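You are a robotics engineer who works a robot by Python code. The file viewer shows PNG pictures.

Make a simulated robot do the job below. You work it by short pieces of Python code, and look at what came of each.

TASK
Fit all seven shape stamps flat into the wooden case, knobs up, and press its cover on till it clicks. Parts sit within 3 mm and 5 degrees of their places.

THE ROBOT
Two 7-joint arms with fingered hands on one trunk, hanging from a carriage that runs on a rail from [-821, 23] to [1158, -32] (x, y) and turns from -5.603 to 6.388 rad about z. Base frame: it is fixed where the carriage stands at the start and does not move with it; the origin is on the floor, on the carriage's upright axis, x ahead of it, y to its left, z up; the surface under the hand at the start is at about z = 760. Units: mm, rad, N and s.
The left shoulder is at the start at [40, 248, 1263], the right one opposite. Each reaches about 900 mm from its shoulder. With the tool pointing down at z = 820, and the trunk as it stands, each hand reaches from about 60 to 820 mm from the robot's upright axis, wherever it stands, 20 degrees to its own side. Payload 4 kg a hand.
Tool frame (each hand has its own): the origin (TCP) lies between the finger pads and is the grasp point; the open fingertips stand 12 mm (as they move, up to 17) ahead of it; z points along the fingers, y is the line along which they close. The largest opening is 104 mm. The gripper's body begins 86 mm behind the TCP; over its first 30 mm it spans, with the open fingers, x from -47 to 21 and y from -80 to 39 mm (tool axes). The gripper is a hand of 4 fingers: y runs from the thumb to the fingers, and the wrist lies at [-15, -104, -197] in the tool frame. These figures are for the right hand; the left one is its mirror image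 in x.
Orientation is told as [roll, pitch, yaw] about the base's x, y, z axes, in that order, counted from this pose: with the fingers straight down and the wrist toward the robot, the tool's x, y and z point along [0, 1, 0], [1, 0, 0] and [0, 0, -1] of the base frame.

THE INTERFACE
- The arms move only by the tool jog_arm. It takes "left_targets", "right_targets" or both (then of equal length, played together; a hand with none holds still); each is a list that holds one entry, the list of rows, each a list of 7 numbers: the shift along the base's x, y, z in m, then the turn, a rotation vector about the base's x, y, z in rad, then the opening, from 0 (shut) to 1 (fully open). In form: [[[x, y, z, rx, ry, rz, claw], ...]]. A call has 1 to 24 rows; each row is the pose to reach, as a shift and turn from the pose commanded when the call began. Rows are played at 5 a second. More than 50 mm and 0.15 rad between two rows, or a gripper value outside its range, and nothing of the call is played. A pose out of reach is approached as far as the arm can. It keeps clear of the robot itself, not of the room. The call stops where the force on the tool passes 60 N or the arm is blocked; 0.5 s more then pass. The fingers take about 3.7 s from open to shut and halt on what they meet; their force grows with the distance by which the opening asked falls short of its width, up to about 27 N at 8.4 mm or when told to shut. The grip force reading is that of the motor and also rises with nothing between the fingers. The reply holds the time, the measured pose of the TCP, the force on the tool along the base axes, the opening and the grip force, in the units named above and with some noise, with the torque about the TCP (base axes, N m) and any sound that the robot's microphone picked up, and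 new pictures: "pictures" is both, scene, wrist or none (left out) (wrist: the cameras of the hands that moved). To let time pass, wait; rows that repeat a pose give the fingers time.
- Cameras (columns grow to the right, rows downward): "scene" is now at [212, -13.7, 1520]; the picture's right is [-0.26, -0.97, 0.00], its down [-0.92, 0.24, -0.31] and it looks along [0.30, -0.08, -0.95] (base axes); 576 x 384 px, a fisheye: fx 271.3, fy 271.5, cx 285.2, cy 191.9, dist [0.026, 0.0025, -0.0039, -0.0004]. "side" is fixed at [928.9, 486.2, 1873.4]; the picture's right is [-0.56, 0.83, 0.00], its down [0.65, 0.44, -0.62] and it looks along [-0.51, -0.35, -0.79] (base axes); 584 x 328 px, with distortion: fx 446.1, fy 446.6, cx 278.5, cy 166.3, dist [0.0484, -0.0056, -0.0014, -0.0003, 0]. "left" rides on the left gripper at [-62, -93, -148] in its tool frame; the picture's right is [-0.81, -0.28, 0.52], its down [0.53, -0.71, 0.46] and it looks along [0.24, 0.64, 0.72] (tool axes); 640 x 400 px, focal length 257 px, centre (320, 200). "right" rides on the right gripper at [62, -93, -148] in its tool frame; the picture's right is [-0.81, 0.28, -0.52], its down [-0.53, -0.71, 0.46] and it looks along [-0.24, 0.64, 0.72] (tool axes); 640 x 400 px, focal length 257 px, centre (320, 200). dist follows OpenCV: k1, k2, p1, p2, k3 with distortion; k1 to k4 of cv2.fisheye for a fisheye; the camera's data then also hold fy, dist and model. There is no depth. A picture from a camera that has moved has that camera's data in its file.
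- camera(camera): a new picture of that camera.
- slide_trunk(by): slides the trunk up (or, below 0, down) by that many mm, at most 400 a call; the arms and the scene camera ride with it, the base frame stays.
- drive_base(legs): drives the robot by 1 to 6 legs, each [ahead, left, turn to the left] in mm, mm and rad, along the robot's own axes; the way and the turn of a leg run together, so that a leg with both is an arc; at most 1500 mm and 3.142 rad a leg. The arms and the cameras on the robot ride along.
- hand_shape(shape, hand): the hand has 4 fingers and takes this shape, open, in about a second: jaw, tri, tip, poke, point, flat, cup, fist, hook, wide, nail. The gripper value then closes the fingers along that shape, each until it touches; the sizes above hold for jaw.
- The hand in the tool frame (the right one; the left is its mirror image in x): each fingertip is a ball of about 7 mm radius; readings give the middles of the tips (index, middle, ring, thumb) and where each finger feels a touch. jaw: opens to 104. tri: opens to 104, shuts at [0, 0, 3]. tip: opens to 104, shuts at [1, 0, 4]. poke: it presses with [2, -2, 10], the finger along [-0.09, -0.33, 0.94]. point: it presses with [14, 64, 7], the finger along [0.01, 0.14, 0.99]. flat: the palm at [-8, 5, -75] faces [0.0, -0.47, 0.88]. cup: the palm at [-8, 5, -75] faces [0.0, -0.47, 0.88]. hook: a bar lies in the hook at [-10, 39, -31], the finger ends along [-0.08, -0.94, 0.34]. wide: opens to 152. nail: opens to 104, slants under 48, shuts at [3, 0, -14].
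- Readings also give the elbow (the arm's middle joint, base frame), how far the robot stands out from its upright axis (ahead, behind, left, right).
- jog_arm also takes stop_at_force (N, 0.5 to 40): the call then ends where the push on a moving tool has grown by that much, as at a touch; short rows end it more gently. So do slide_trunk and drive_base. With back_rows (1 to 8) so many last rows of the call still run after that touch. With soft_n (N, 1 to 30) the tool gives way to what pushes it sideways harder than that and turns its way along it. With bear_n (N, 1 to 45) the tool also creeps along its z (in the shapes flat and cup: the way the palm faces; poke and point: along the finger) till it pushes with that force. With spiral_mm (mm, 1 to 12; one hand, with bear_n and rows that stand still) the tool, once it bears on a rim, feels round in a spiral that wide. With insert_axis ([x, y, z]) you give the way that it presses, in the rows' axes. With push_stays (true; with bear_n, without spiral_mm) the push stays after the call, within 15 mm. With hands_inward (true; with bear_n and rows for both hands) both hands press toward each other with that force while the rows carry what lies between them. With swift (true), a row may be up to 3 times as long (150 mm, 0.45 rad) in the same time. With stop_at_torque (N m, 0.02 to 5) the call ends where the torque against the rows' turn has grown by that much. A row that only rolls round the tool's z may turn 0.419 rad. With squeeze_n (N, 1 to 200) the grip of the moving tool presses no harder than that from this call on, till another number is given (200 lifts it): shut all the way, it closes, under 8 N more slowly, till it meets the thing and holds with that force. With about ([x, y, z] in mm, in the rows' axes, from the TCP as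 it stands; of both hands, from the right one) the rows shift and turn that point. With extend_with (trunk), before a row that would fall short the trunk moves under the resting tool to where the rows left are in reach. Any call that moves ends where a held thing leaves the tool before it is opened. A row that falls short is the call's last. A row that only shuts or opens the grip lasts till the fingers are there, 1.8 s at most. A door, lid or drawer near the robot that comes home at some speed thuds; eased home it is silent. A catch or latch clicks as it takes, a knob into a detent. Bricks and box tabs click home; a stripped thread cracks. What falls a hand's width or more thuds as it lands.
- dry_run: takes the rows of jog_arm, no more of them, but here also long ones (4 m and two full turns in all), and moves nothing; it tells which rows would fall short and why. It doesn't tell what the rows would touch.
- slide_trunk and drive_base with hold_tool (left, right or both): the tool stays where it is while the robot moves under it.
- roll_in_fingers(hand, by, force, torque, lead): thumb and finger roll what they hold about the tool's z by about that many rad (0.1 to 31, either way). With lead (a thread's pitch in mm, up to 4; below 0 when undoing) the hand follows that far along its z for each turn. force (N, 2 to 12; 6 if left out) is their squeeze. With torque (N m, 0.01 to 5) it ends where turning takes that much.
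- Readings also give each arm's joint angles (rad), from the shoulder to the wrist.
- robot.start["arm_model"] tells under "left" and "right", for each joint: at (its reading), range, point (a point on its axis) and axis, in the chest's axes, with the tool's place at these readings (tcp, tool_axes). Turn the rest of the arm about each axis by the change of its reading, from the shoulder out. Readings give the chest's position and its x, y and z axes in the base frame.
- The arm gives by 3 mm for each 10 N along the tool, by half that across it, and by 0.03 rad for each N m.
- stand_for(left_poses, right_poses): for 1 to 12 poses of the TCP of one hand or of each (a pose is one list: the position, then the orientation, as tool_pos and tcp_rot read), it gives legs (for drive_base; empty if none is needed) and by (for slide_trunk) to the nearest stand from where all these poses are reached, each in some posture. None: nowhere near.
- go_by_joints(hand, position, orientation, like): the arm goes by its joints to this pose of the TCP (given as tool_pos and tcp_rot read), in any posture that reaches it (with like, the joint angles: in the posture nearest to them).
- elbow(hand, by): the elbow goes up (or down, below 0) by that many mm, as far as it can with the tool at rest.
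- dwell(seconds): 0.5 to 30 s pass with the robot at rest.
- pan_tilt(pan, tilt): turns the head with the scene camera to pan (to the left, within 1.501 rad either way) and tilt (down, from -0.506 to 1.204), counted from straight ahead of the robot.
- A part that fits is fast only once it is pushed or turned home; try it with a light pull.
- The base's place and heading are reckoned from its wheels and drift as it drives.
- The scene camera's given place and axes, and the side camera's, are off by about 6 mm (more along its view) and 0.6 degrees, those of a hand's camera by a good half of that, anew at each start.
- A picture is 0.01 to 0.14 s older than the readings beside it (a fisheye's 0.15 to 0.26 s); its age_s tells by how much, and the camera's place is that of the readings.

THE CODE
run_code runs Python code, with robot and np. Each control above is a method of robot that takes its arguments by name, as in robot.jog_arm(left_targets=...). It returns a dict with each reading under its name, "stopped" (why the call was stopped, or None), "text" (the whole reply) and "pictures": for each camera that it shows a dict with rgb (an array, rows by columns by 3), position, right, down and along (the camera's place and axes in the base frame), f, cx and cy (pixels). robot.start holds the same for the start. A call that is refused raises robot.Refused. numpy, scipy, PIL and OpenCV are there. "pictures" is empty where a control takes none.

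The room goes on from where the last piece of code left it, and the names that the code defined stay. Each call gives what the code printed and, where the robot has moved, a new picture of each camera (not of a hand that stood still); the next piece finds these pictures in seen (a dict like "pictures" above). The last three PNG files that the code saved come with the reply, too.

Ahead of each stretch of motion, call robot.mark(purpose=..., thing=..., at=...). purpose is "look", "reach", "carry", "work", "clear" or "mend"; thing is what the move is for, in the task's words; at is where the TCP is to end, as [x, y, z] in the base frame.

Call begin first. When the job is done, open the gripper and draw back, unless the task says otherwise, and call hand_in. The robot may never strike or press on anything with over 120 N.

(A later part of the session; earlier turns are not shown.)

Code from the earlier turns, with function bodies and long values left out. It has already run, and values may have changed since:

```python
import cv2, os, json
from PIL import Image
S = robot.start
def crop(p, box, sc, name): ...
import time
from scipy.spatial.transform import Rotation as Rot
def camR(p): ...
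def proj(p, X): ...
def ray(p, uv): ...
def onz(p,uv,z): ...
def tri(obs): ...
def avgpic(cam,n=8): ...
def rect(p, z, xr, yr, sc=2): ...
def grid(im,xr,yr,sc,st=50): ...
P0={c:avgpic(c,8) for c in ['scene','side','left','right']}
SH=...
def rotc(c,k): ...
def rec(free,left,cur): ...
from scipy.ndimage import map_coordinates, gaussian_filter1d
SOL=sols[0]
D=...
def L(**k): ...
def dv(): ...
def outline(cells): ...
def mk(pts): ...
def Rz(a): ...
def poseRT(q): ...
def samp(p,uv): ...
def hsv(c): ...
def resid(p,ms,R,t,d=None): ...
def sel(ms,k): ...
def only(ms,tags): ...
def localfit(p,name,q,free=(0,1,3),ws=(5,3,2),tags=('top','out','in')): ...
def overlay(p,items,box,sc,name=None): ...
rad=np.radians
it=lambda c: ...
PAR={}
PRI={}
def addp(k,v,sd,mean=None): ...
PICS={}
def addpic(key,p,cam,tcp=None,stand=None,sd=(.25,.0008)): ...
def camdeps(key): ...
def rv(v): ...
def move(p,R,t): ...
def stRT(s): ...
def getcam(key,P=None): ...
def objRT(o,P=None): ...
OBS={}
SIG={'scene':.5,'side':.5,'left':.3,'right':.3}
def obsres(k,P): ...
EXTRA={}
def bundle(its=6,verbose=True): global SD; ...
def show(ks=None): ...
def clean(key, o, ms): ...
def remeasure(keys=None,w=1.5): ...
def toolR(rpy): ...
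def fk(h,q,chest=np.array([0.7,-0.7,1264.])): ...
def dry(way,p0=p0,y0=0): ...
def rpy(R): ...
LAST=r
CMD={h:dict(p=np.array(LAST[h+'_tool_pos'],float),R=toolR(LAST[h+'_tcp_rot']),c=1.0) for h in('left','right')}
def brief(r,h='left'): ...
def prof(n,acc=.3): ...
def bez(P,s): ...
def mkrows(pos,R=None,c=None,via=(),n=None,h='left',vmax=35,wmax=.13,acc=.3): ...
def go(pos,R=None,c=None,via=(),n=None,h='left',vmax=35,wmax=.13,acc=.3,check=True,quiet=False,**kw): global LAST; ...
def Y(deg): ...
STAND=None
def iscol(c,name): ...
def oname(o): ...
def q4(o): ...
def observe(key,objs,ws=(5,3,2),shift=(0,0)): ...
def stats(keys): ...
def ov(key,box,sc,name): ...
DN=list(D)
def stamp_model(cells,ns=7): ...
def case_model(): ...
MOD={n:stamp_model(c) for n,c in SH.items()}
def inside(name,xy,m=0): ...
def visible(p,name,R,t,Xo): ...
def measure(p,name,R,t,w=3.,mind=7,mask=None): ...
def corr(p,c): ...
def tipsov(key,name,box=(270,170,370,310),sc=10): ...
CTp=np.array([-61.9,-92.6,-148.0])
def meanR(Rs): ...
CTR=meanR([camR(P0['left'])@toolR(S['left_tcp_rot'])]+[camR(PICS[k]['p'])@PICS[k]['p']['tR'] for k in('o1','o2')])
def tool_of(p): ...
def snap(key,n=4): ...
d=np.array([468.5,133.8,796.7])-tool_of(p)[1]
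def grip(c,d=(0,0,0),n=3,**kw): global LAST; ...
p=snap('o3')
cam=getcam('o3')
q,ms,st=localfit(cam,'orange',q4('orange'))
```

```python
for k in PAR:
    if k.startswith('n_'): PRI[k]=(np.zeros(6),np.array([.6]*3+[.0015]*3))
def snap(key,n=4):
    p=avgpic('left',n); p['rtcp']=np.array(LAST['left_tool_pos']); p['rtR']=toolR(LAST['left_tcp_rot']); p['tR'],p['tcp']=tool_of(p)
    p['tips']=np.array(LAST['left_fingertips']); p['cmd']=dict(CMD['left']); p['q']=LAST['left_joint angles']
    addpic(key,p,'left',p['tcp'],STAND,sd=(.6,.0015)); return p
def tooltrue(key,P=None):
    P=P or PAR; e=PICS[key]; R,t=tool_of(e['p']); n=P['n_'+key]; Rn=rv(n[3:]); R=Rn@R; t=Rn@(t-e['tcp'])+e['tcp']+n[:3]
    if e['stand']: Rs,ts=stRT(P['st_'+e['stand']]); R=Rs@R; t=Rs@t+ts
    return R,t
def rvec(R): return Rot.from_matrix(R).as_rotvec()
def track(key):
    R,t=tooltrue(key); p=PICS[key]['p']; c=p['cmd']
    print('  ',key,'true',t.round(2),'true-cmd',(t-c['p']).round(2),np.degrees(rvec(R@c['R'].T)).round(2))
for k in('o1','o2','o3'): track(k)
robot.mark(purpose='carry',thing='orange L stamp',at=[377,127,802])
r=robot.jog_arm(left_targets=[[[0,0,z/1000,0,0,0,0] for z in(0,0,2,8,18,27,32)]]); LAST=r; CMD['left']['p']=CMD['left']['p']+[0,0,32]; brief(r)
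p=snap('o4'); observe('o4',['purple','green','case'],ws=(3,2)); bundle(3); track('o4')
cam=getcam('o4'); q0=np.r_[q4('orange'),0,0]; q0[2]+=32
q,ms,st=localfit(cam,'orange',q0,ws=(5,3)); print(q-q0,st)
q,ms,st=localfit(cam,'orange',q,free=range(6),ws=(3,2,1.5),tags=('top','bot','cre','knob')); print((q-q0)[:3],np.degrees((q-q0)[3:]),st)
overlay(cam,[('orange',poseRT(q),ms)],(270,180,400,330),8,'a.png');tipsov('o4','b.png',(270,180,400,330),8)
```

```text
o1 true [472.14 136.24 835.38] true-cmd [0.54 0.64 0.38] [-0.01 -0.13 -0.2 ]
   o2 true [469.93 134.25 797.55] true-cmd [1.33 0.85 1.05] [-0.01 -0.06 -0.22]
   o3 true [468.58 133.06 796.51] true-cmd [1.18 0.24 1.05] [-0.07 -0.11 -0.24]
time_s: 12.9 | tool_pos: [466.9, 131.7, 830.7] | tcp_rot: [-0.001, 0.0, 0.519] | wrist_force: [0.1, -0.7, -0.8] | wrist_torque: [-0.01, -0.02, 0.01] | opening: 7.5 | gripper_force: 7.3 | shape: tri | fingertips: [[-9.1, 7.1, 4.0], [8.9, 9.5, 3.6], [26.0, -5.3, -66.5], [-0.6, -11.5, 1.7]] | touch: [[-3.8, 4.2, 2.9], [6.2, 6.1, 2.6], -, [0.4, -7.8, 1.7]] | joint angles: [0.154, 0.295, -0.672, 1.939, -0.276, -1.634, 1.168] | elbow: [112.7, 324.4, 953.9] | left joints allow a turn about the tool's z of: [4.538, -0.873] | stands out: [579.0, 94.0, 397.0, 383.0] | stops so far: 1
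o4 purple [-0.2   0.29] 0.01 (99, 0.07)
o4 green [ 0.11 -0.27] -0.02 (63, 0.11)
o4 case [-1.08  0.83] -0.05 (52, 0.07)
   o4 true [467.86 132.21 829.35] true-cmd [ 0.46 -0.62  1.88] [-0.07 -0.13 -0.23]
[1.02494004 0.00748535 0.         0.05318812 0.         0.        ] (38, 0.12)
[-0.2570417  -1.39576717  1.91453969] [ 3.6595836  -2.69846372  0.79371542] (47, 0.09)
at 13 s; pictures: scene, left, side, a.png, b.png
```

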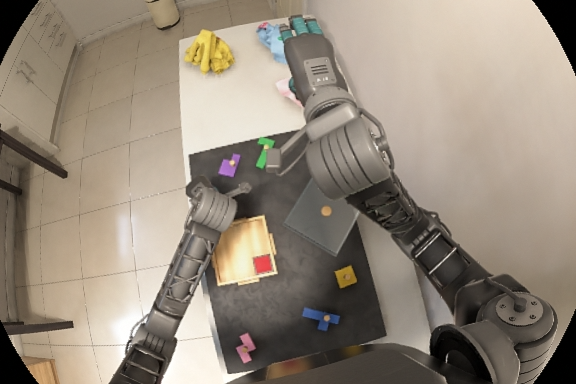

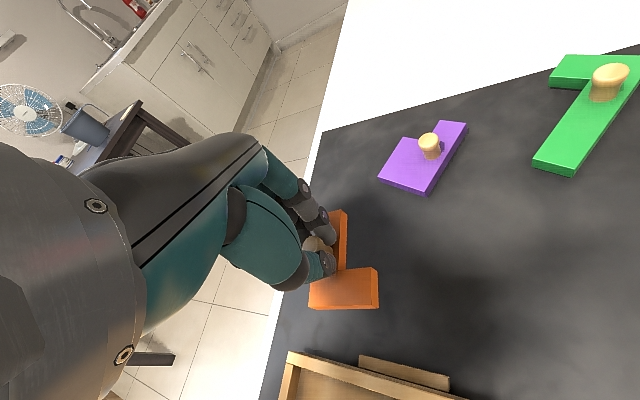

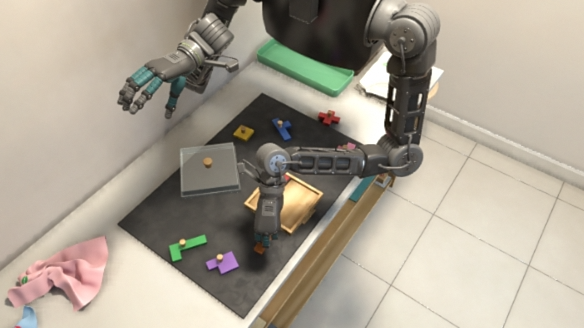

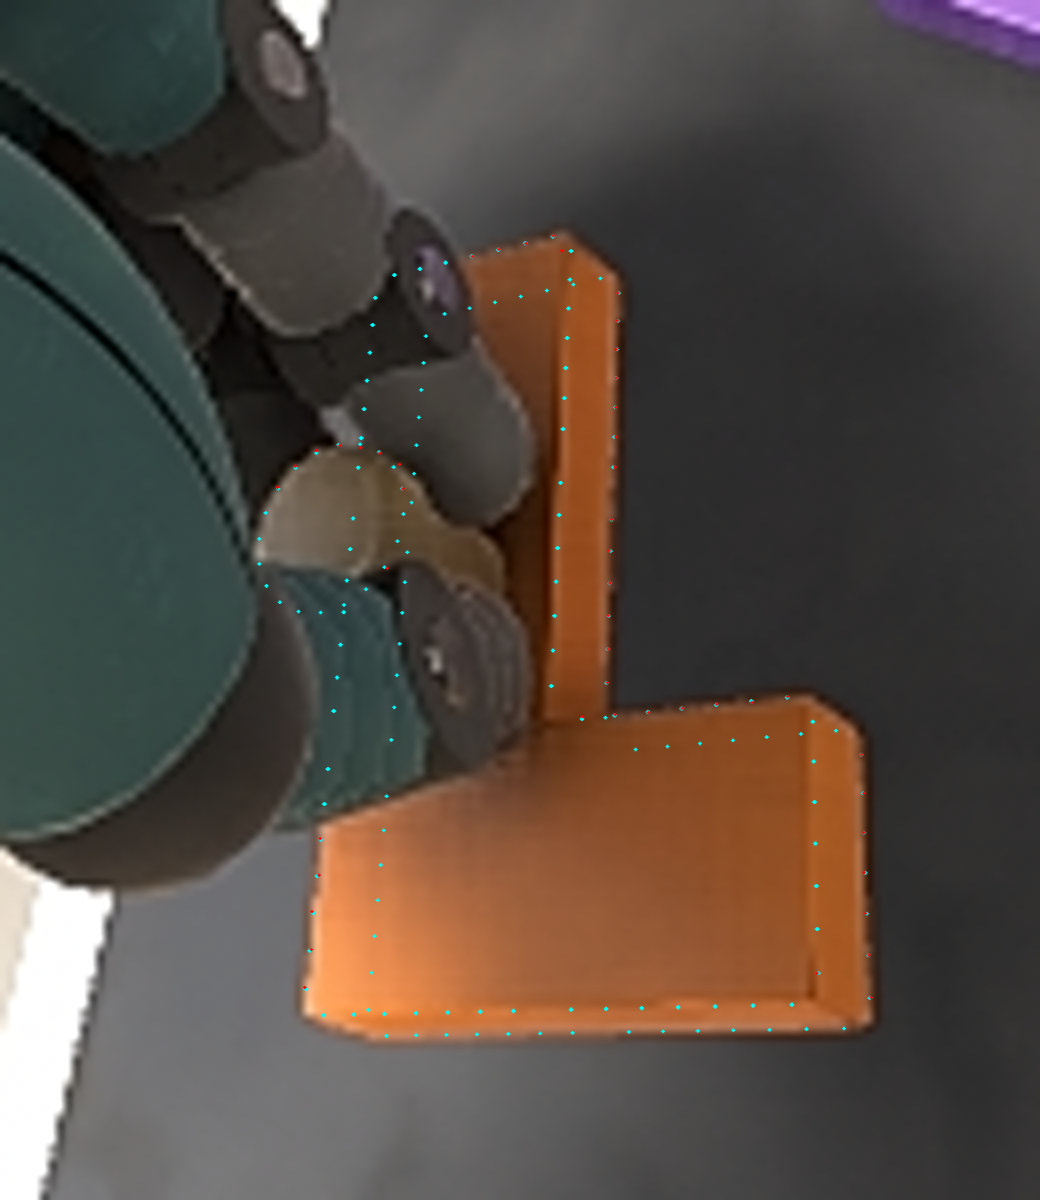

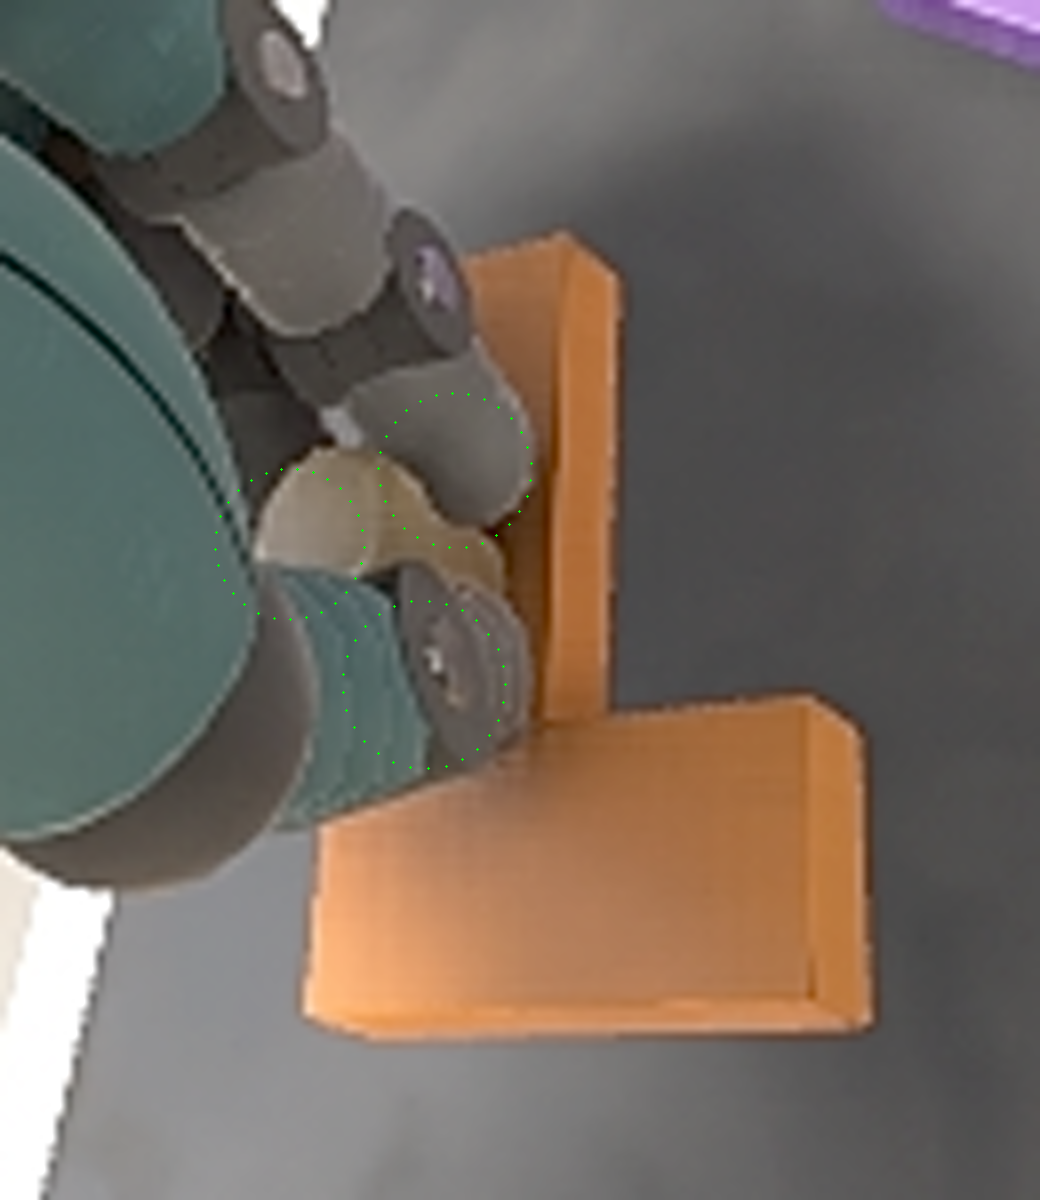

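```python
def stamp_model2(cells):
    m=stamp_model(cells); pts=list(zip(m['A'],m['T'],m['N'],m['tag'])); S_=set(cells)
    for (a,b) in cells:
        for sx in(1,-1):
            for sy in(1,-1):
                if (a+sx,b) not in S_ and (a,b+sy) not in S_:
                    for f in(.35,.65): pts.append(([L(pitch=a+.5*sx,shr2=-sx),L(pitch=b+.5*sy,shr2=-sy),L(th=f)],(0,0,1),(sx,sy,0),'ver'))
    return mk(pts)
for n,c in SH.items(): MOD[n]=stamp_model2(c)
def visible(p,name,R,t,Xo):
    m=MOD[name]; tag=m['tag']; C=R.T@(p['position']-t); V=C-Xo; dist=np.linalg.norm(V,axis=1)
    face=(V*m['N']).sum(1)/V[:,2]; ok=np.ones(len(tag),bool)
    if name in SH:
        k=D['th']*p['f']/dist/dist; wpx=face*k*V[:,2]
        ok&=~((tag=='top')&(face>0)); ok&=~((tag=='cre')&(wpx<2.5)); ok&=~((tag=='bot')&(wpx<2.2))
        if p.get('model'): ok|=(tag=='cre')&(face>0)
        fx=V[:,0]*m['N'][:,0]; fy=V[:,1]*m['N'][:,1]
        ok&=~((tag=='ver')&((fx*fy>0)|(np.hypot(V[:,0],V[:,1])*k<5)|(np.minimum(abs(fx),abs(fy))<.25*np.maximum(abs(fx),abs(fy)))))
        xy=Xo[:,:2]+V[:,:2]/V[:,2:]*(D['th']-Xo[:,2:]); ok&=~(np.isin(tag,['bot','ver'])&inside(name,xy,-.8))
        for z in np.linspace(D['th'],D['kh'],5):
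            xy=Xo[:,:2]+V[:,:2]/V[:,2:]*(z-Xo[:,2:]); ok&=~((tag!='knob')&(np.linalg.norm(xy,axis=1)<9.5))
        if p.get('held'): ok&=~((tag=='knob')&(face>0.05))
    return ok
def measure(p,name,R,t,w=3.,mind=6,mask=None):
    m=MOD[name]; Xo=m['A']@dv(); X=Xo@R.T+t
    uv=proj(p,X); tg=proj(p,X+m['T']@R.T*.5)-uv; tg/=np.linalg.norm(tg,axis=1)[:,None]
    nn=np.c_[-tg[:,1],tg[:,0]]; o=proj(p,X+m['N']@R.T*.5)-uv; nn*=np.sign((nn*o).sum(1))[:,None]
    H,W=p['rgb'].shape[:2]
    dep=(X-p['position'])@p['along']
    ok=(uv[:,0]>4)&(uv[:,0]<W-5)&(uv[:,1]>4)&(uv[:,1]<H-5)&(dep>30)&visible(p,name,R,t,Xo)
    uv=np.where(ok[:,None],uv,10)
    s=np.arange(-w-2.5,w+2.51,.25)
    pr=np.mean([samp(p,uv[:,None]+nn[:,None]*s[None,:,None]+tg[:,None]*k) for k in(-1.2,-.4,.4,1.2)],0)
    gm=np.linalg.norm(gaussian_filter1d(pr,2,axis=1,order=1)*4,axis=2)
    own=iscol(pr,name); wood=iscol(pr,'case'); red=iscol(pr,'red')&(hsv(pr)[...,1]>.5); br=pr.sum(2)
    idx=[];pts=[]
    for i in np.where(ok)[0]:
        tag=m['tag'][i]; best=None
        for j in range(10,len(s)-10):
            if gm[i,j]>=gm[i,j-1] and gm[i,j]>gm[i,j+1] and gm[i,j]>mind:
                a,b=j-7,j+7
                if tag in('top','cre','bot','ver') and not own[i,a]: continue
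                if tag in('top','bot','ver') and own[i,j+10] and name not in('orange','yellow'): continue
                if tag in('knob','out','in','lug') and not wood[i,a]: continue
                if tag=='pad' and not red[i,a]: continue
                if tag in('out','in','lug','pad') and br[i,b]>br[i,a]: continue
                if tag=='cre' and not p.get('model') and not own[i,j+5]: continue
                sc=gm[i,j]**.7*np.exp(-.5*(s[j]/(w*.6))**2)
                if best is None or sc>best[0]: best=(sc,j)
        if best:
            j=best[1]; a,b,c=gm[i,j-1:j+2]; d=s[j]+.25*.5*(a-c)/(a-2*b+c)
            q=uv[i]+nn[i]*d; yx=(int(np.clip(round(q[1]),0,H-1)),int(np.clip(round(q[0]),0,W-1)))
            if ('mask' in p and not p.get('held') and p['mask'][yx]) or (mask is not None and mask[yx]): continue
            idx.append(i); pts.append(q)
    return dict(name=name,idx=np.array(idx,int),uv=np.array(pts).reshape(-1,2))
ALLT=('top','bot','cre','knob','ver')
cam=getcam('o4'); cam['held']=True
for ry in(0,4,8):
    q=q0.copy(); q[3]+=.05; q[5]=rad(ry); q[4]=rad(-3); q[0]-=ry*.3
    q,ms,st=localfit(cam,'orange',q,ws=(4,)); q,ms,st=localfit(cam,'orange',q,free=range(6),ws=(3,2,1.5,1.2),tags=ALLT); print((q-q0)[:3].round(2),np.degrees((q-q0)[3:]).round(2),st)
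Rt,tt=tooltrue('o4'); Ro,to=poseRT(q)
print('knob axis in tool',Rt.T@Ro[:,2],'knob at 20',Rt.T@(to+20*Ro[:,2]-tt))
overlay(cam,[('orange',poseRT(q),ms)],(290,200,390,320),10,'a.png');
```

```text
[-0.81 -2.03  2.7 ] [ 3.94 -4.38  0.84] (74, 0.12)
[-0.81 -2.03  2.69] [ 3.94 -4.38  0.84] (74, 0.12)
[-0.81 -2.03  2.69] [ 3.94 -4.38  0.84] (74, 0.12)
knob axis in tool [ 0.05694033  0.05191937 -0.99702667] knob at 20 [0.75456857 1.30152497 2.18900844]
at 13 s; pictures: a.png
```

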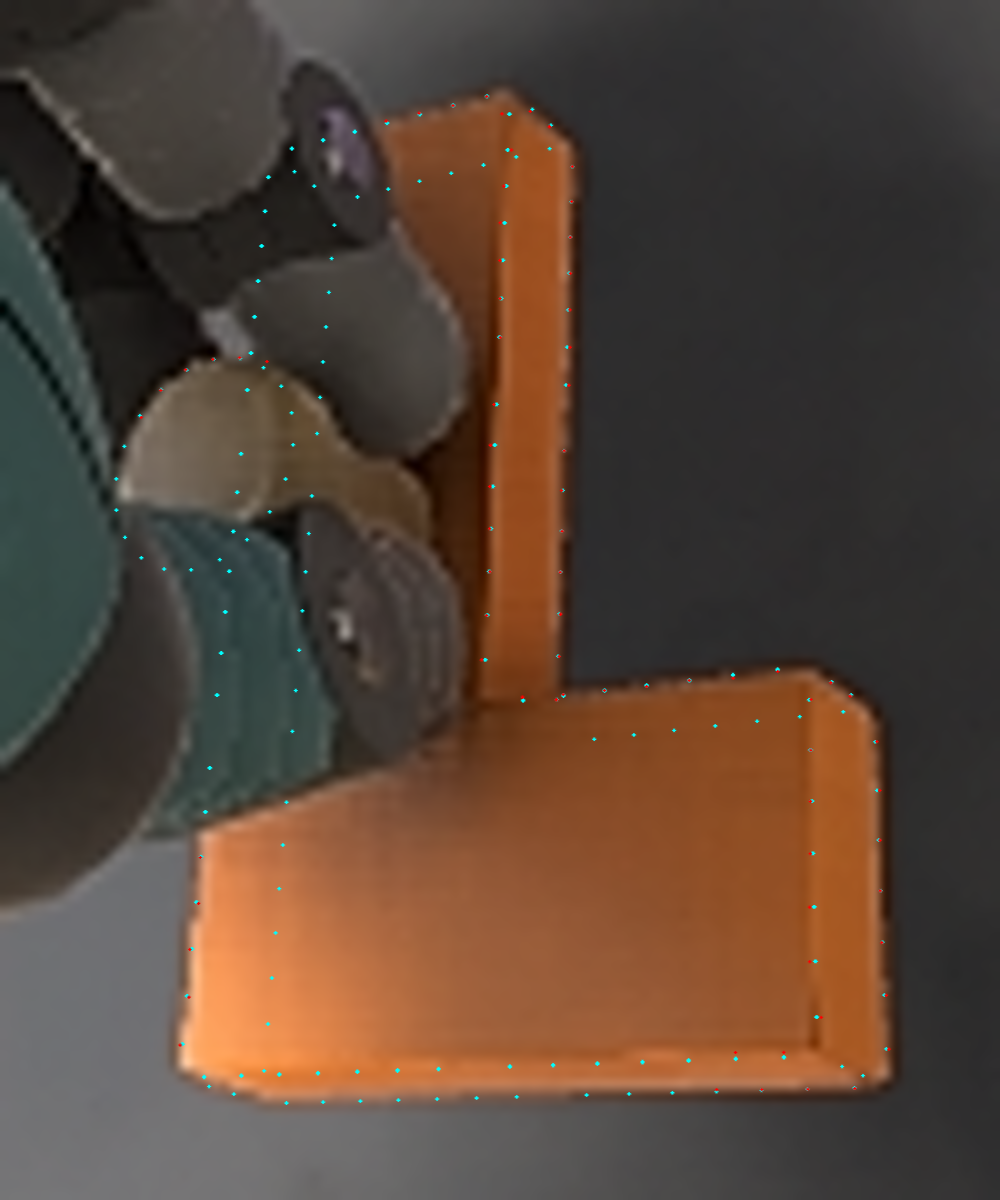

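```python
HELD={}
def set_held(o,key,q):
    Rt,tt=tooltrue(key); Ro,to=poseRT(q); HELD[o]=Rt.T@Ro
    addp('o_'+o,np.r_[Rt.T@(to-tt),0,0,0],[5,5,5,.2,.2,.2])
def heldRT(o,P=None):
    P=P or PAR; v=P['o_'+o]; return rv(v[3:])@HELD[o],v[:3]
def objRT(o,P=None,key=None):
    P=P or PAR; q=P['o_'+o]
    if o in HELD:
        Rt,tt=tooltrue(PICS[key].get('hk',key),P); Rh,th=heldRT(o,P); return Rt@Rh,Rt@th+tt
    if o.endswith('@c') or '@c' in o:
        Rc,tc=objRT('case',P); R,t=poseRT([q[0],q[1],P['D'][DN.index('fl')],q[2]]); return Rc@R,Rc@t+tc
    if len(q)==3: return poseRT([q[0],q[1],P['z0'][0],q[2]])
    return poseRT(q)
def obsres(k,P):
    key,o=k; return resid(getcam(key,P),OBS[k],*objRT(o,P,key),d=P['D'])/SIG[PICS[key]['cam']]
def obsdeps(k):
    key,o=k; d=camdeps(key)+['o_'+o,'z0','D']
    if o in HELD: d+=camdeps(PICS[key].get('hk',key))[1:]
    if '@c' in o: d+=['o_case']
    return list(dict.fromkeys(d))
SD={}
def bundle(its=3,free=None):
    ks=list(PAR) if free is None else [k for k in free if k in PAR]
    ofs=dict(zip(ks,np.cumsum([0]+[len(PAR[k]) for k in ks]))); N=sum(len(PAR[k]) for k in ks)
    terms=[(obsdeps(k),(lambda P,k=k:obsres(k,P)),True,k) for k in OBS if len(OBS[k]['idx'])]+[(d,f,False,None) for d,f in EXTRA.values()]
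    for it_ in range(its):
        H=np.zeros((N,N));g=np.zeros(N)
        for k in ks:
            i=np.arange(ofs[k],ofs[k]+len(PAR[k])); m,s=PRI[k]; H[i,i]+=1/s**2; g[i]+=(PAR[k]-m)/s**2
        for deps,f,rob,k in terms:
            deps=[d for d in deps if d in ofs]
            if not deps: continue
            r=f(PAR); J=[];I=[]
            for d in deps:
                js=range(len(PAR[d]))
                if d=='D' and k: js=np.where(np.abs(MOD[OBS[k]['name']]['A'][OBS[k]['idx']]).sum((0,1))+np.array([n=='fl' and '@c' in k[1] for n in DN])>0)[0]
                for j in js:
                    P=dict(PAR); P[d]=PAR[d].copy(); P[d][j]+=1e-5; J.append((f(P)-r)/1e-5); I.append(ofs[d]+j)
            J=np.array(J).T; w=1/(1+r**2) if rob else np.ones(len(r))
            H[np.ix_(I,I)]+=J.T@(J*w[:,None]); g[I]+=J.T@(w*r)
        dx=-np.linalg.solve(H,g)
        for k in ks: PAR[k]=PAR[k]+dx[ofs[k]:ofs[k]+len(PAR[k])]
    C=np.sqrt(np.diag(np.linalg.inv(H)))
    SD.update({k:C[ofs[k]:ofs[k]+len(PAR[k])] for k in ks})
    D.update(dict(zip(DN,PAR['D'])))
def boxes(o,key):
    R,t=objRT(o,key=key); out=[]
    for a,b in SH[oname(o)]:
        out.append(np.array([[(a+i)*25-np.sign(i)*.4,(b+j)*25-np.sign(j)*.4,z] for i in(-.5,.5) for j in(-.5,.5) for z in(0,D['th'])])@R.T+t)
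    an=np.linspace(0,6.28,12); out.append(np.array([[8*np.cos(a),8*np.sin(a),z] for a in an for z in(D['th'],D['kh']+1)])@R.T+t)
    return out
def occl(key,o):
    cam=getcam(key); m=np.zeros(cam['rgb'].shape[:2],np.uint8)
    for o2 in PICS[key].get('objs',[]):
        if o2==o or oname(o2) not in SH or o in HELD: continue
        bs=boxes(o2,key)
        for b in (bs if o2 in HELD else bs[-1:]):
            if ((b-cam['position'])@cam['along']).min()>30: cv2.fillConvexPoly(m,cv2.convexHull(np.round(proj(cam,b)).astype(np.int32)),1)
    return cv2.dilate(m,np.ones((3,3),np.uint8))>0
def meas(key,o,w):
    cam=getcam(key); cam['held']=o in HELD
    ms=clean(key,o,measure(cam,oname(o),*objRT(o,key=key),w=w,mask=occl(key,o)))
    if '@c' in o or PICS[key].get('down') and o in HELD: ms=only(ms,('top','cre','knob'))
    if len(ms['idx'])>=6: OBS[key,o]=ms
    else: OBS.pop((key,o),None)
def remeasure(keys=None,w=1.5):
    for k in list(OBS):
        if keys is None or k[0] in keys: meas(*k,w)
def ov(key,box,sc,name=None,gam=1):
    cam=getcam(key); x0,y0,x1,y1=box
    c=cv2.resize(np.ascontiguousarray((255*(cam['rgb'][y0:y1,x0:x1]/255)**gam).astype(np.uint8)),None,fx=sc,fy=sc,interpolation=cv2.INTER_CUBIC)
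    def pt(u): return (int(round(((u[0]-x0+.5)*sc-.5)*8)),int(round(((u[1]-y0+.5)*sc-.5)*8)))
    for o in PICS[key].get('objs',[k[1] for k in OBS if k[0]==key]):
        R,t=objRT(o,key=key); Xo=MOD[oname(o)]['A']@dv(); X=(Xo@R.T+t)[visible(cam,oname(o),R,t,Xo)]
        for u in proj(cam,X)[(X-cam['position'])@cam['along']>30]:
            if abs(u).max()<2000: cv2.circle(c,pt(u),10,(0,255,255),-1,cv2.LINE_AA,3)
        if (key,o) in OBS:
            for u in OBS[key,o]['uv']: cv2.circle(c,pt(u),10,(0,0,255),-1,cv2.LINE_AA,3)
    if name: Image.fromarray(c).save(name)
    return c
remeasure(w=1.2); t0=time.time(); bundle(2); print(time.time()-t0)
set_held('orange@h','o4',q); PICS['o4']['objs']=['purple','green','case','orange@h']; meas('o4','orange@h',1.2)
SHIFT={'orange':(1.1,1.1),'green':(-1.1,1.1),'purple':(1.4,1.5),'pink':(-1.0,.9),'blue':(.5,-1.0),'red':(.4,.4),'yellow':(.8,0)}
def slot(n,dxy=(0,0),z=0):
    cs,k,(i,j)=SOL[n]; Rc,tc=objRT('case'); R,t=poseRT([(i-2.5)*D['pitch']+dxy[0],(j-2.5)*D['pitch']+dxy[1],z,k*np.pi/2]); return Rc@R,Rc@t+tc
def tool_for(o,R,t):
    Rh,th=heldRT(o); Rt=R@Rh.T; return Rt,t-Rt@th
BIAS=dict(p=np.array([.9,.3,1.1]),R=rv(rad([-.04,-.1,-.1])))
def cmd_for(Rt,tt): return tt-BIAS['p'],BIAS['R'].T@Rt
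pos,R=cmd_for(*tool_for('orange@h',*slot('orange',(-1.5,-1.5),D['ch']+6))); print(pos,np.degrees(rpy(R)))
r=go(pos,R,via=[[450,132,840],[pos[0],pos[1],840]])
def snapall(key,objs,down=False):
    snap(key); PICS[key].update(objs=list(objs),down=down)
    for c in('side','scene'):
        k=key+c; p=avgpic(c,6); addpic(k,p,c,p['position'] if c=='scene' else None,STAND if c=='scene' else None,sd=(.5,.001)); PICS[k].update(hk=key,objs=list(objs),down=down)
TABLE=['purple','green','yellow','blue','pink','red']
snapall('o5',TABLE+['case','orange@h'])
ov('o5',(220,100,560,400),4,'a.png');ov('o5side',(230,150,340,250),10,'b.png');ov('o5scene',(195,195,295,295),10,'c.png');
```

```text
0.1795954704284668
[373.54259984 125.59847766 815.30684314] [  3.19513139  -2.90877474 -68.17368637]
time_s: 17.0 | tool_pos: [374.6, 125.2, 817.5] | tcp_rot: [0.054, -0.054, -1.187] | wrist_force: [0.0, 0.7, -0.3] | wrist_torque: [-0.01, 0.02, 0.0] | opening: 5.8 | gripper_force: 10.5 | shape: tri | fingertips: [[-7.8, 5.9, 4.0], [10.3, 9.1, 4.4], [25.5, -5.0, -66.4], [-0.4, -12.2, 2.9]] | touch: [[-4.1, 3.9, 3.8], [6.9, 6.0, 2.8], -, [0.6, -6.4, 1.9]] | joint angles: [0.319, 0.984, -0.96, 2.101, 0.953, -0.744, -0.318] | elbow: [121.8, 505.4, 1077.6] | left joints allow a turn about the tool's z of: [3.665, -2.618] | stands out: [579.0, 94.0, 583.0, 383.0] | stops so far: 1
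  rows 18 err [ 1.06 -0.4   2.19] [-0.21  0.02  0.16] stopped None
at 17 s; pictures: scene, left, side, a.png, b.png, c.png
```

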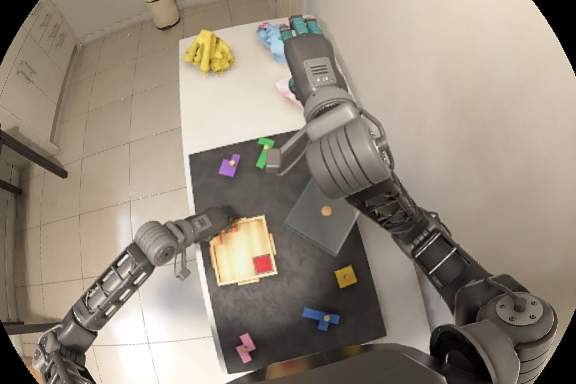

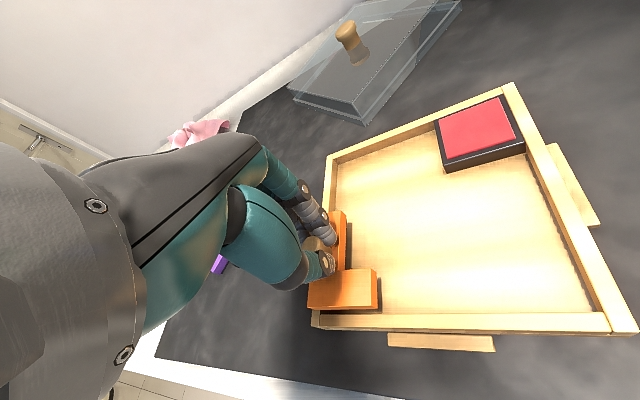

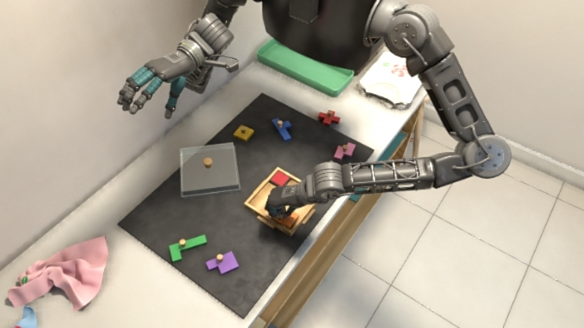

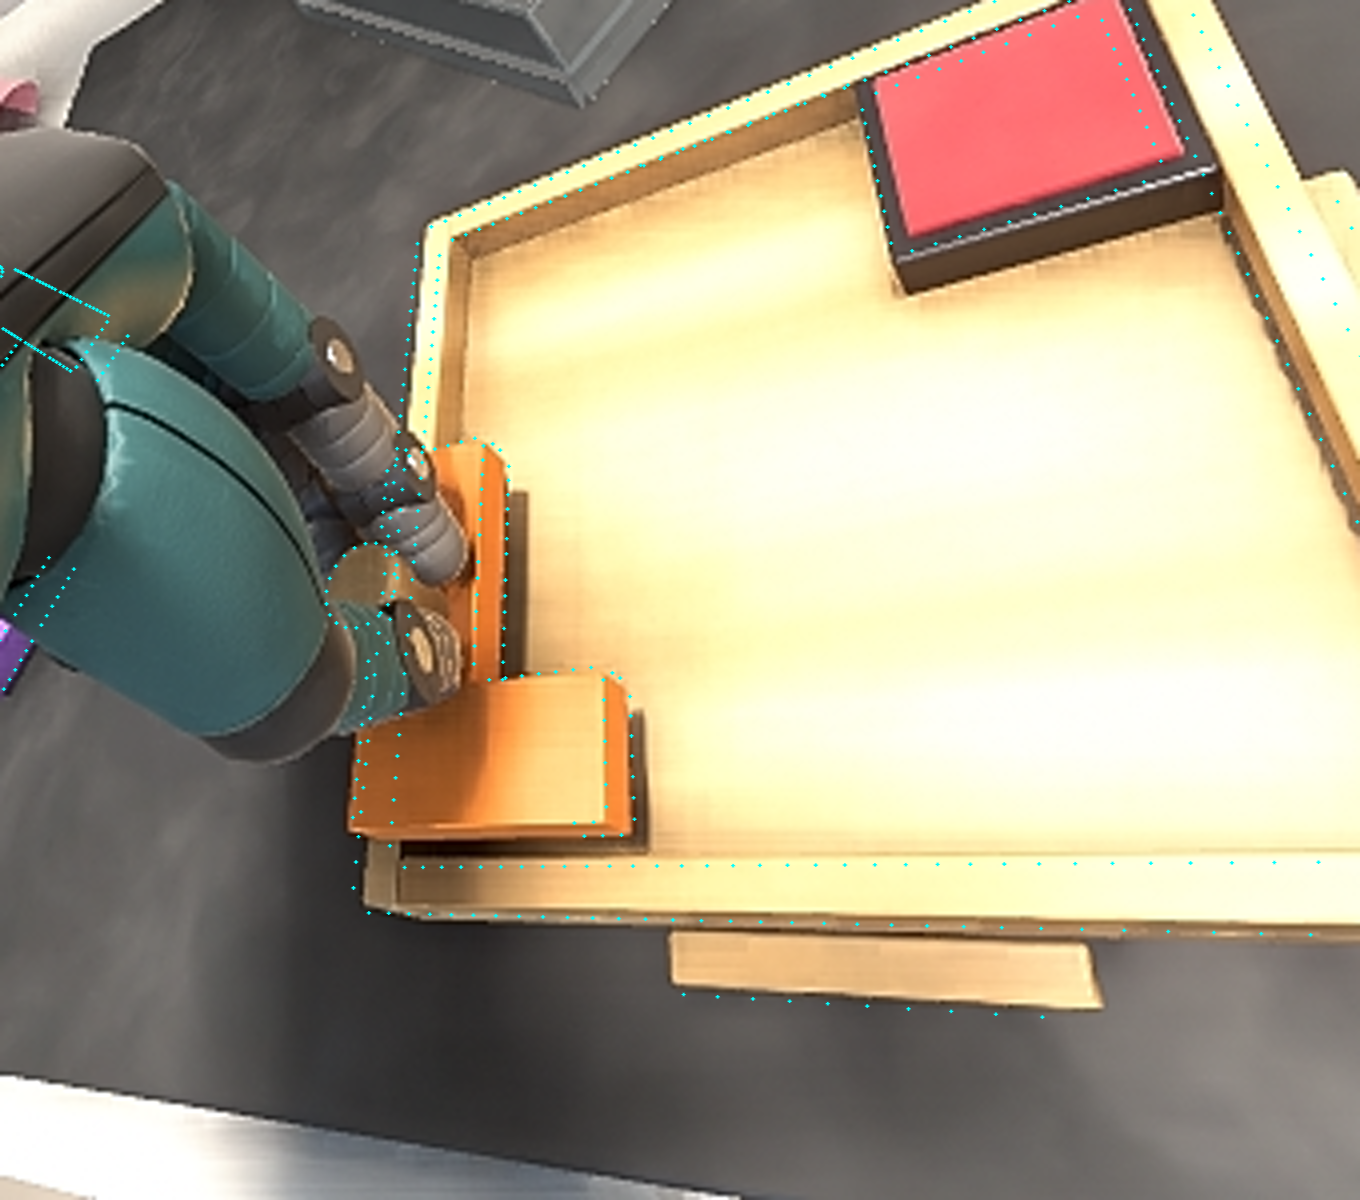

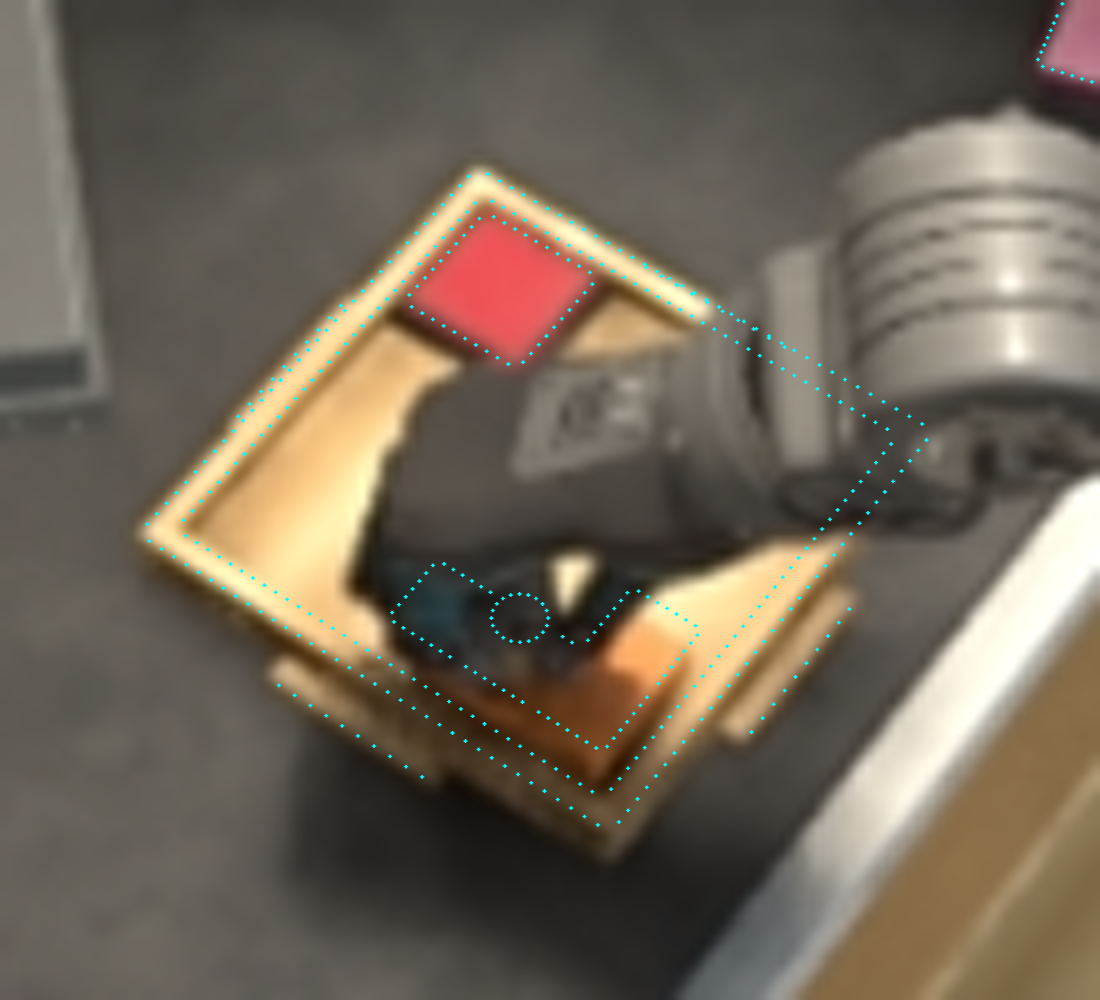

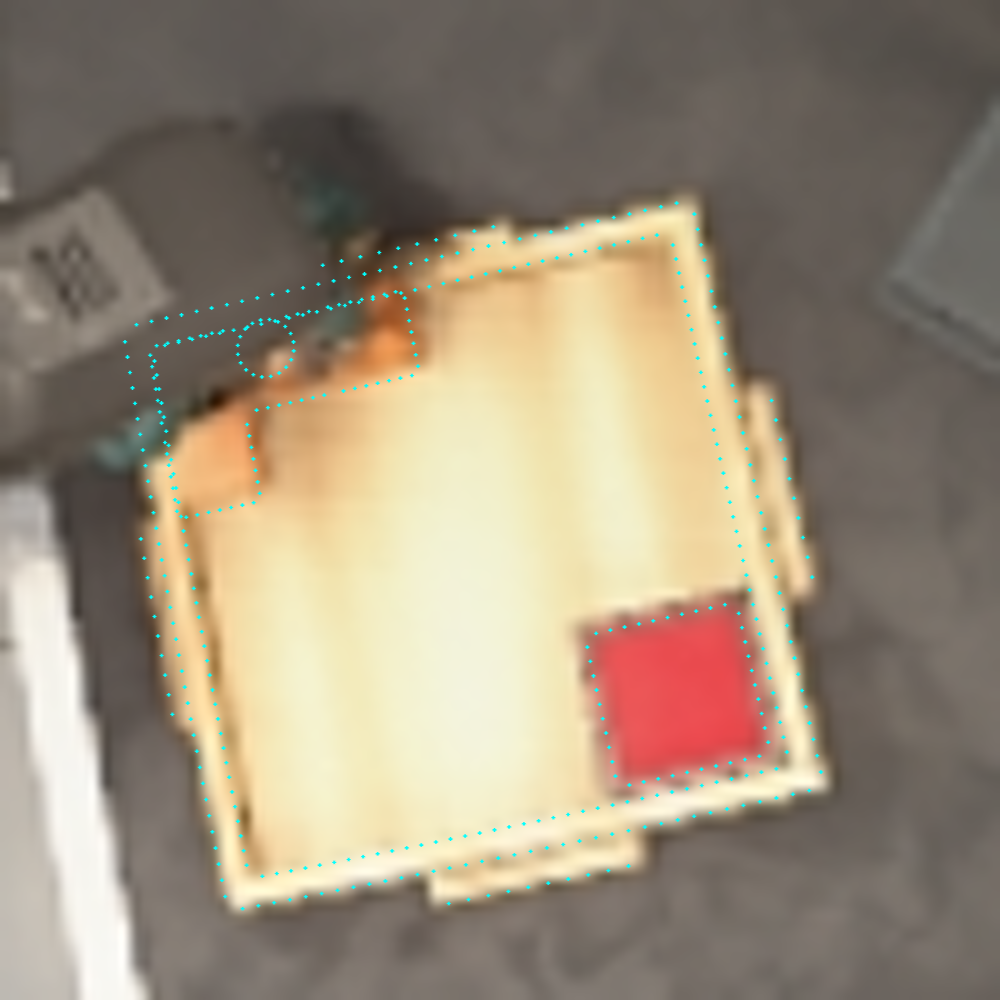

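```python
oldD=PAR['D'].copy(); oldP=PRI['D']
D.update(pb=25.4,pbh=14.); DN=list(D); addp('D',dv(),np.r_[oldP[1],1,3],mean=np.r_[oldP[0],25.4,14])
for n,c in SH.items(): MOD[n]=stamp_model2(c)
def case_model2():
    m=case_model(); pts=list(zip(m['A'],m['T'],m['N'],m['tag']))
    for n in [(1,0),(0,1),(-1,0),(0,-1)]:
        t=(-n[1],n[0])
        for s in np.linspace(-.9,.9,24):
            u,v=n[0]+s*t[0],n[1]+s*t[1]
            if u<-.25 and v<-.25: continue
            pts.append(([L(ci=u),L(ci=v),L(fl=1)],(*t,0),(*n,0),'flo'))
    for s in np.linspace(1.1,2.85,14):
        pts.append(([L(pb=-1),L(pitch=-s),L(fl=1)],(0,1,0),(-1,0,0),'pb'))
        pts.append(([L(pitch=-s),L(pb=-1),L(fl=1)],(1,0,0),(0,-1,0),'pb'))
        pts.append(([L(pb=-1),L(pitch=-s),L(pbh=1)],(0,1,0),(-1,0,0),'pt'))
        pts.append(([L(pitch=-s),L(pb=-1),L(pbh=1)],(1,0,0),(0,-1,0),'pt'))
    return mk(pts)
MOD['case']=case_model2()
_vis=visible
def visible(p,name,R,t,Xo):
    ok=_vis(p,name,R,t,Xo)
    if name=='case':
        m=MOD[name]; tag=m['tag']; V=R.T@(p['position']-t)-Xo; dist=np.linalg.norm(V,axis=1); w=(V*m['N']).sum(1)*10*p['f']/dist**2
        if p.get('model'): ok&=~np.isin(tag,['flo','pb','pt'])
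        else:
            ok&=~(np.isin(tag,['flo','pb'])&(w>-2.5)); ok&=~((tag=='pt')&(w<1.5))
            ok&=~(np.isin(tag,['out','in'])&(w>0)&(w<2.2))
    return ok
import inspect
def measure(p,name,R,t,w=3.,mind=6,mask=None):
    m=MOD[name]; Xo=m['A']@dv(); X=Xo@R.T+t
    uv=proj(p,X); tg=proj(p,X+m['T']@R.T*.5)-uv; tg/=np.linalg.norm(tg,axis=1)[:,None]
    nn=np.c_[-tg[:,1],tg[:,0]]; o=proj(p,X+m['N']@R.T*.5)-uv; nn*=np.sign((nn*o).sum(1))[:,None]
    H,W=p['rgb'].shape[:2]
    dep=(X-p['position'])@p['along']
    ok=(uv[:,0]>4)&(uv[:,0]<W-5)&(uv[:,1]>4)&(uv[:,1]<H-5)&(dep>30)&visible(p,name,R,t,Xo)
    uv=np.where(ok[:,None],uv,10)
    s=np.arange(-w-2.5,w+2.51,.25)
    pr=np.mean([samp(p,uv[:,None]+nn[:,None]*s[None,:,None]+tg[:,None]*k) for k in(-1.2,-.4,.4,1.2)],0)
    gm=np.linalg.norm(gaussian_filter1d(pr,2,axis=1,order=1)*4,axis=2)
    own=iscol(pr,name); wood=iscol(pr,'case'); red=iscol(pr,'red')&(hsv(pr)[...,1]>.4); br=pr.sum(2)
    idx=[];pts=[]
    for i in np.where(ok)[0]:
        tag=m['tag'][i]; best=None
        for j in range(10,len(s)-10):
            if gm[i,j]>=gm[i,j-1] and gm[i,j]>gm[i,j+1] and gm[i,j]>(mind if name!='case' else 14):
                a,b=j-7,j+7
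                if tag in('top','cre','bot','ver') and not own[i,a]: continue
                if tag in('top','bot','ver') and own[i,j+10] and name not in('orange','yellow'): continue
                if tag in('knob','out','in','lug','flo','pb','pt') and not wood[i,a]: continue
                if tag=='pad' and not red[i,a]: continue
                if name=='case' and br[i,b]>br[i,a]: continue
                if tag=='cre' and not p.get('model') and not p.get('incase') and not own[i,j+5]: continue
                sc=gm[i,j]**.7*np.exp(-.5*(s[j]/(w*.6))**2)
                if best is None or sc>best[0]: best=(sc,j)
        if best:
            j=best[1]; a,b,c=gm[i,j-1:j+2]; d=s[j]+.25*.5*(a-c)/(a-2*b+c)
            q=uv[i]+nn[i]*d; yx=(int(np.clip(round(q[1]),0,H-1)),int(np.clip(round(q[0]),0,W-1)))
            if (mask is not None and mask[yx]) or (not p.get('model') and not p.get('held') and 'tips' in p and HM[yx]): continue
            idx.append(i); pts.append(q)
    return dict(name=name,idx=np.array(idx,int),uv=np.array(pts).reshape(-1,2))
HM=np.zeros((400,640),np.uint8)
cv2.fillPoly(HM,[np.array([(0,140),(80,172),(130,156),(230,129),(262,138),(292,160),(310,182),(316,205),(300,240),(308,275),(290,292),(262,290),(220,260),(148,335),(112,400),(0,400)],np.int32)],1); HM=HM>0
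def fitpic(key,objs,free,ws=(4,2.5,1.5,1.2)):
    for w in ws:
        for o in objs: meas(key,o,w)
        bundle(3,free=free)
def newheld(o,old,sd=(2,.05)):
    Rh,th=heldRT(old); HELD[o]=Rh; addp('o_'+o,np.r_[th,0,0,0],[sd[0]]*3+[sd[1]]*3)
newheld('orange@h5','orange@h')
for k in('o5','o5side','o5scene'): PICS[k]['objs']=TABLE+['case','orange@h5']
observe('o5',['case'],ws=(5,3,2),shift=(-2,-1.5)); bundle(4)
for k in('o5side','o5scene'):
    for o in TABLE+['case']:
        if (k,o)!=('o5scene','red'): meas(k,o,1.5)
for w in(2,1.2): remeasure(w=w); bundle(3)
fitpic('o5',['orange@h5'],['o_orange@h5'],ws=(2.5,1.5,1.2)); bundle(3)
show(['D','cam_left','z0','o_case','n_o5','o_orange@h','o_orange@h5','o_pink','o_red']); stats(['o4','o5']); track('o5')
def incase(o,key):
    n=oname(o); Rs,ts=slot(n); Rc,tc=objRT('case'); R,t=objRT(o,key=key)
    d=Rc.T@(t-ts); w=np.degrees(Rc.T@rvec(R@Rs.T)); print('  ',o,'from its place',d.round(2),'rot',w.round(2)); return d,w
incase('orange@h5','o5')
ov('o5',(290,70,640,370),4.5,'a.png');ov('o5',(290,200,400,335),9,'b.png');
```

```text
o5 case [-2.93 -0.97] -0.1 (221, 0.2)
{'pitch': (24.93, 0.05), 'shr': (0.44, 0.03), 'th': (9.79, 0.07), 'kr': (7.83, 0.02), 'kh': (29.08, 0.09), 'ci': (75.72, 0.15), 'co': (83.52, 0.17), 'ch': (15.98, 0.17), 'pad': (21.28, 0.07), 'padh': (16.31, 0.23), 'padc': (50.61, 0.12), 'lo': (92.56, 0.18), 'lh': (0.82, 0.25), 'll': (30.0, 0.01), 'vo': (88.0, 3.0), 'vh': (40.0, 10.0), 'vkr': (15.0, 2.0), 'vkh': (70.0, 10.0), 'shr2': (0.59, 0.03), 'fl': (4.85, 0.19), 'pb': (25.99, 0.12), 'pbh': (14.0, 3.0)}
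cam_left [ 1.43  1.16 -3.48 -0.64 -0.17 -0.06 -0.56 -0.3  -0.81] +- [0.87 0.74 1.07 0.09 0.08 0.09 0.28 0.26 0.21]
z0 [773.22] +- [1.42]
o_case [312.13  91.2   -1.49] +- [0.52 0.53 0.13]
n_o5 [ 0.29 -0.04  0.12  0.05  0.05  0.07] +- [0.56 0.56 0.31 0.06 0.06 0.05]
o_orange@h [ 0.94 -1.04 21.25  0.06 -0.01 -0.01] +- [0.45 0.5  1.42 0.3  0.3  0.19]
o_orange@h5 [ 2.21  1.85 23.43 -0.45  3.25 -0.14] +- [0.47 0.46 1.39 0.43 0.4  0.25]
o_pink [ 46.23 146.02  12.1 ] +- [0.89 0.97 0.36]
o_red [-57.17  29.07  12.13] +- [1.17 1.21 0.58]
('o4', 'purple') 121 0.05; ('o4', 'green') 87 0.08; ('o4', 'case') 39 0.15; ('o4', 'orange@h') 72 0.12; ('o5', 'case') 271 0.10; ('o5', 'orange@h5') 73 0.33
   o5 true [374.11 125.47 817.48] true-cmd [ 0.56 -0.13  2.17] [-0.15  0.13  0.13]
   orange@h5 from its place [ 3.11 -2.97 21.1 ] rot [ 0.75 -2.94  0.51]
at 17 s; pictures: a.png, b.png
```

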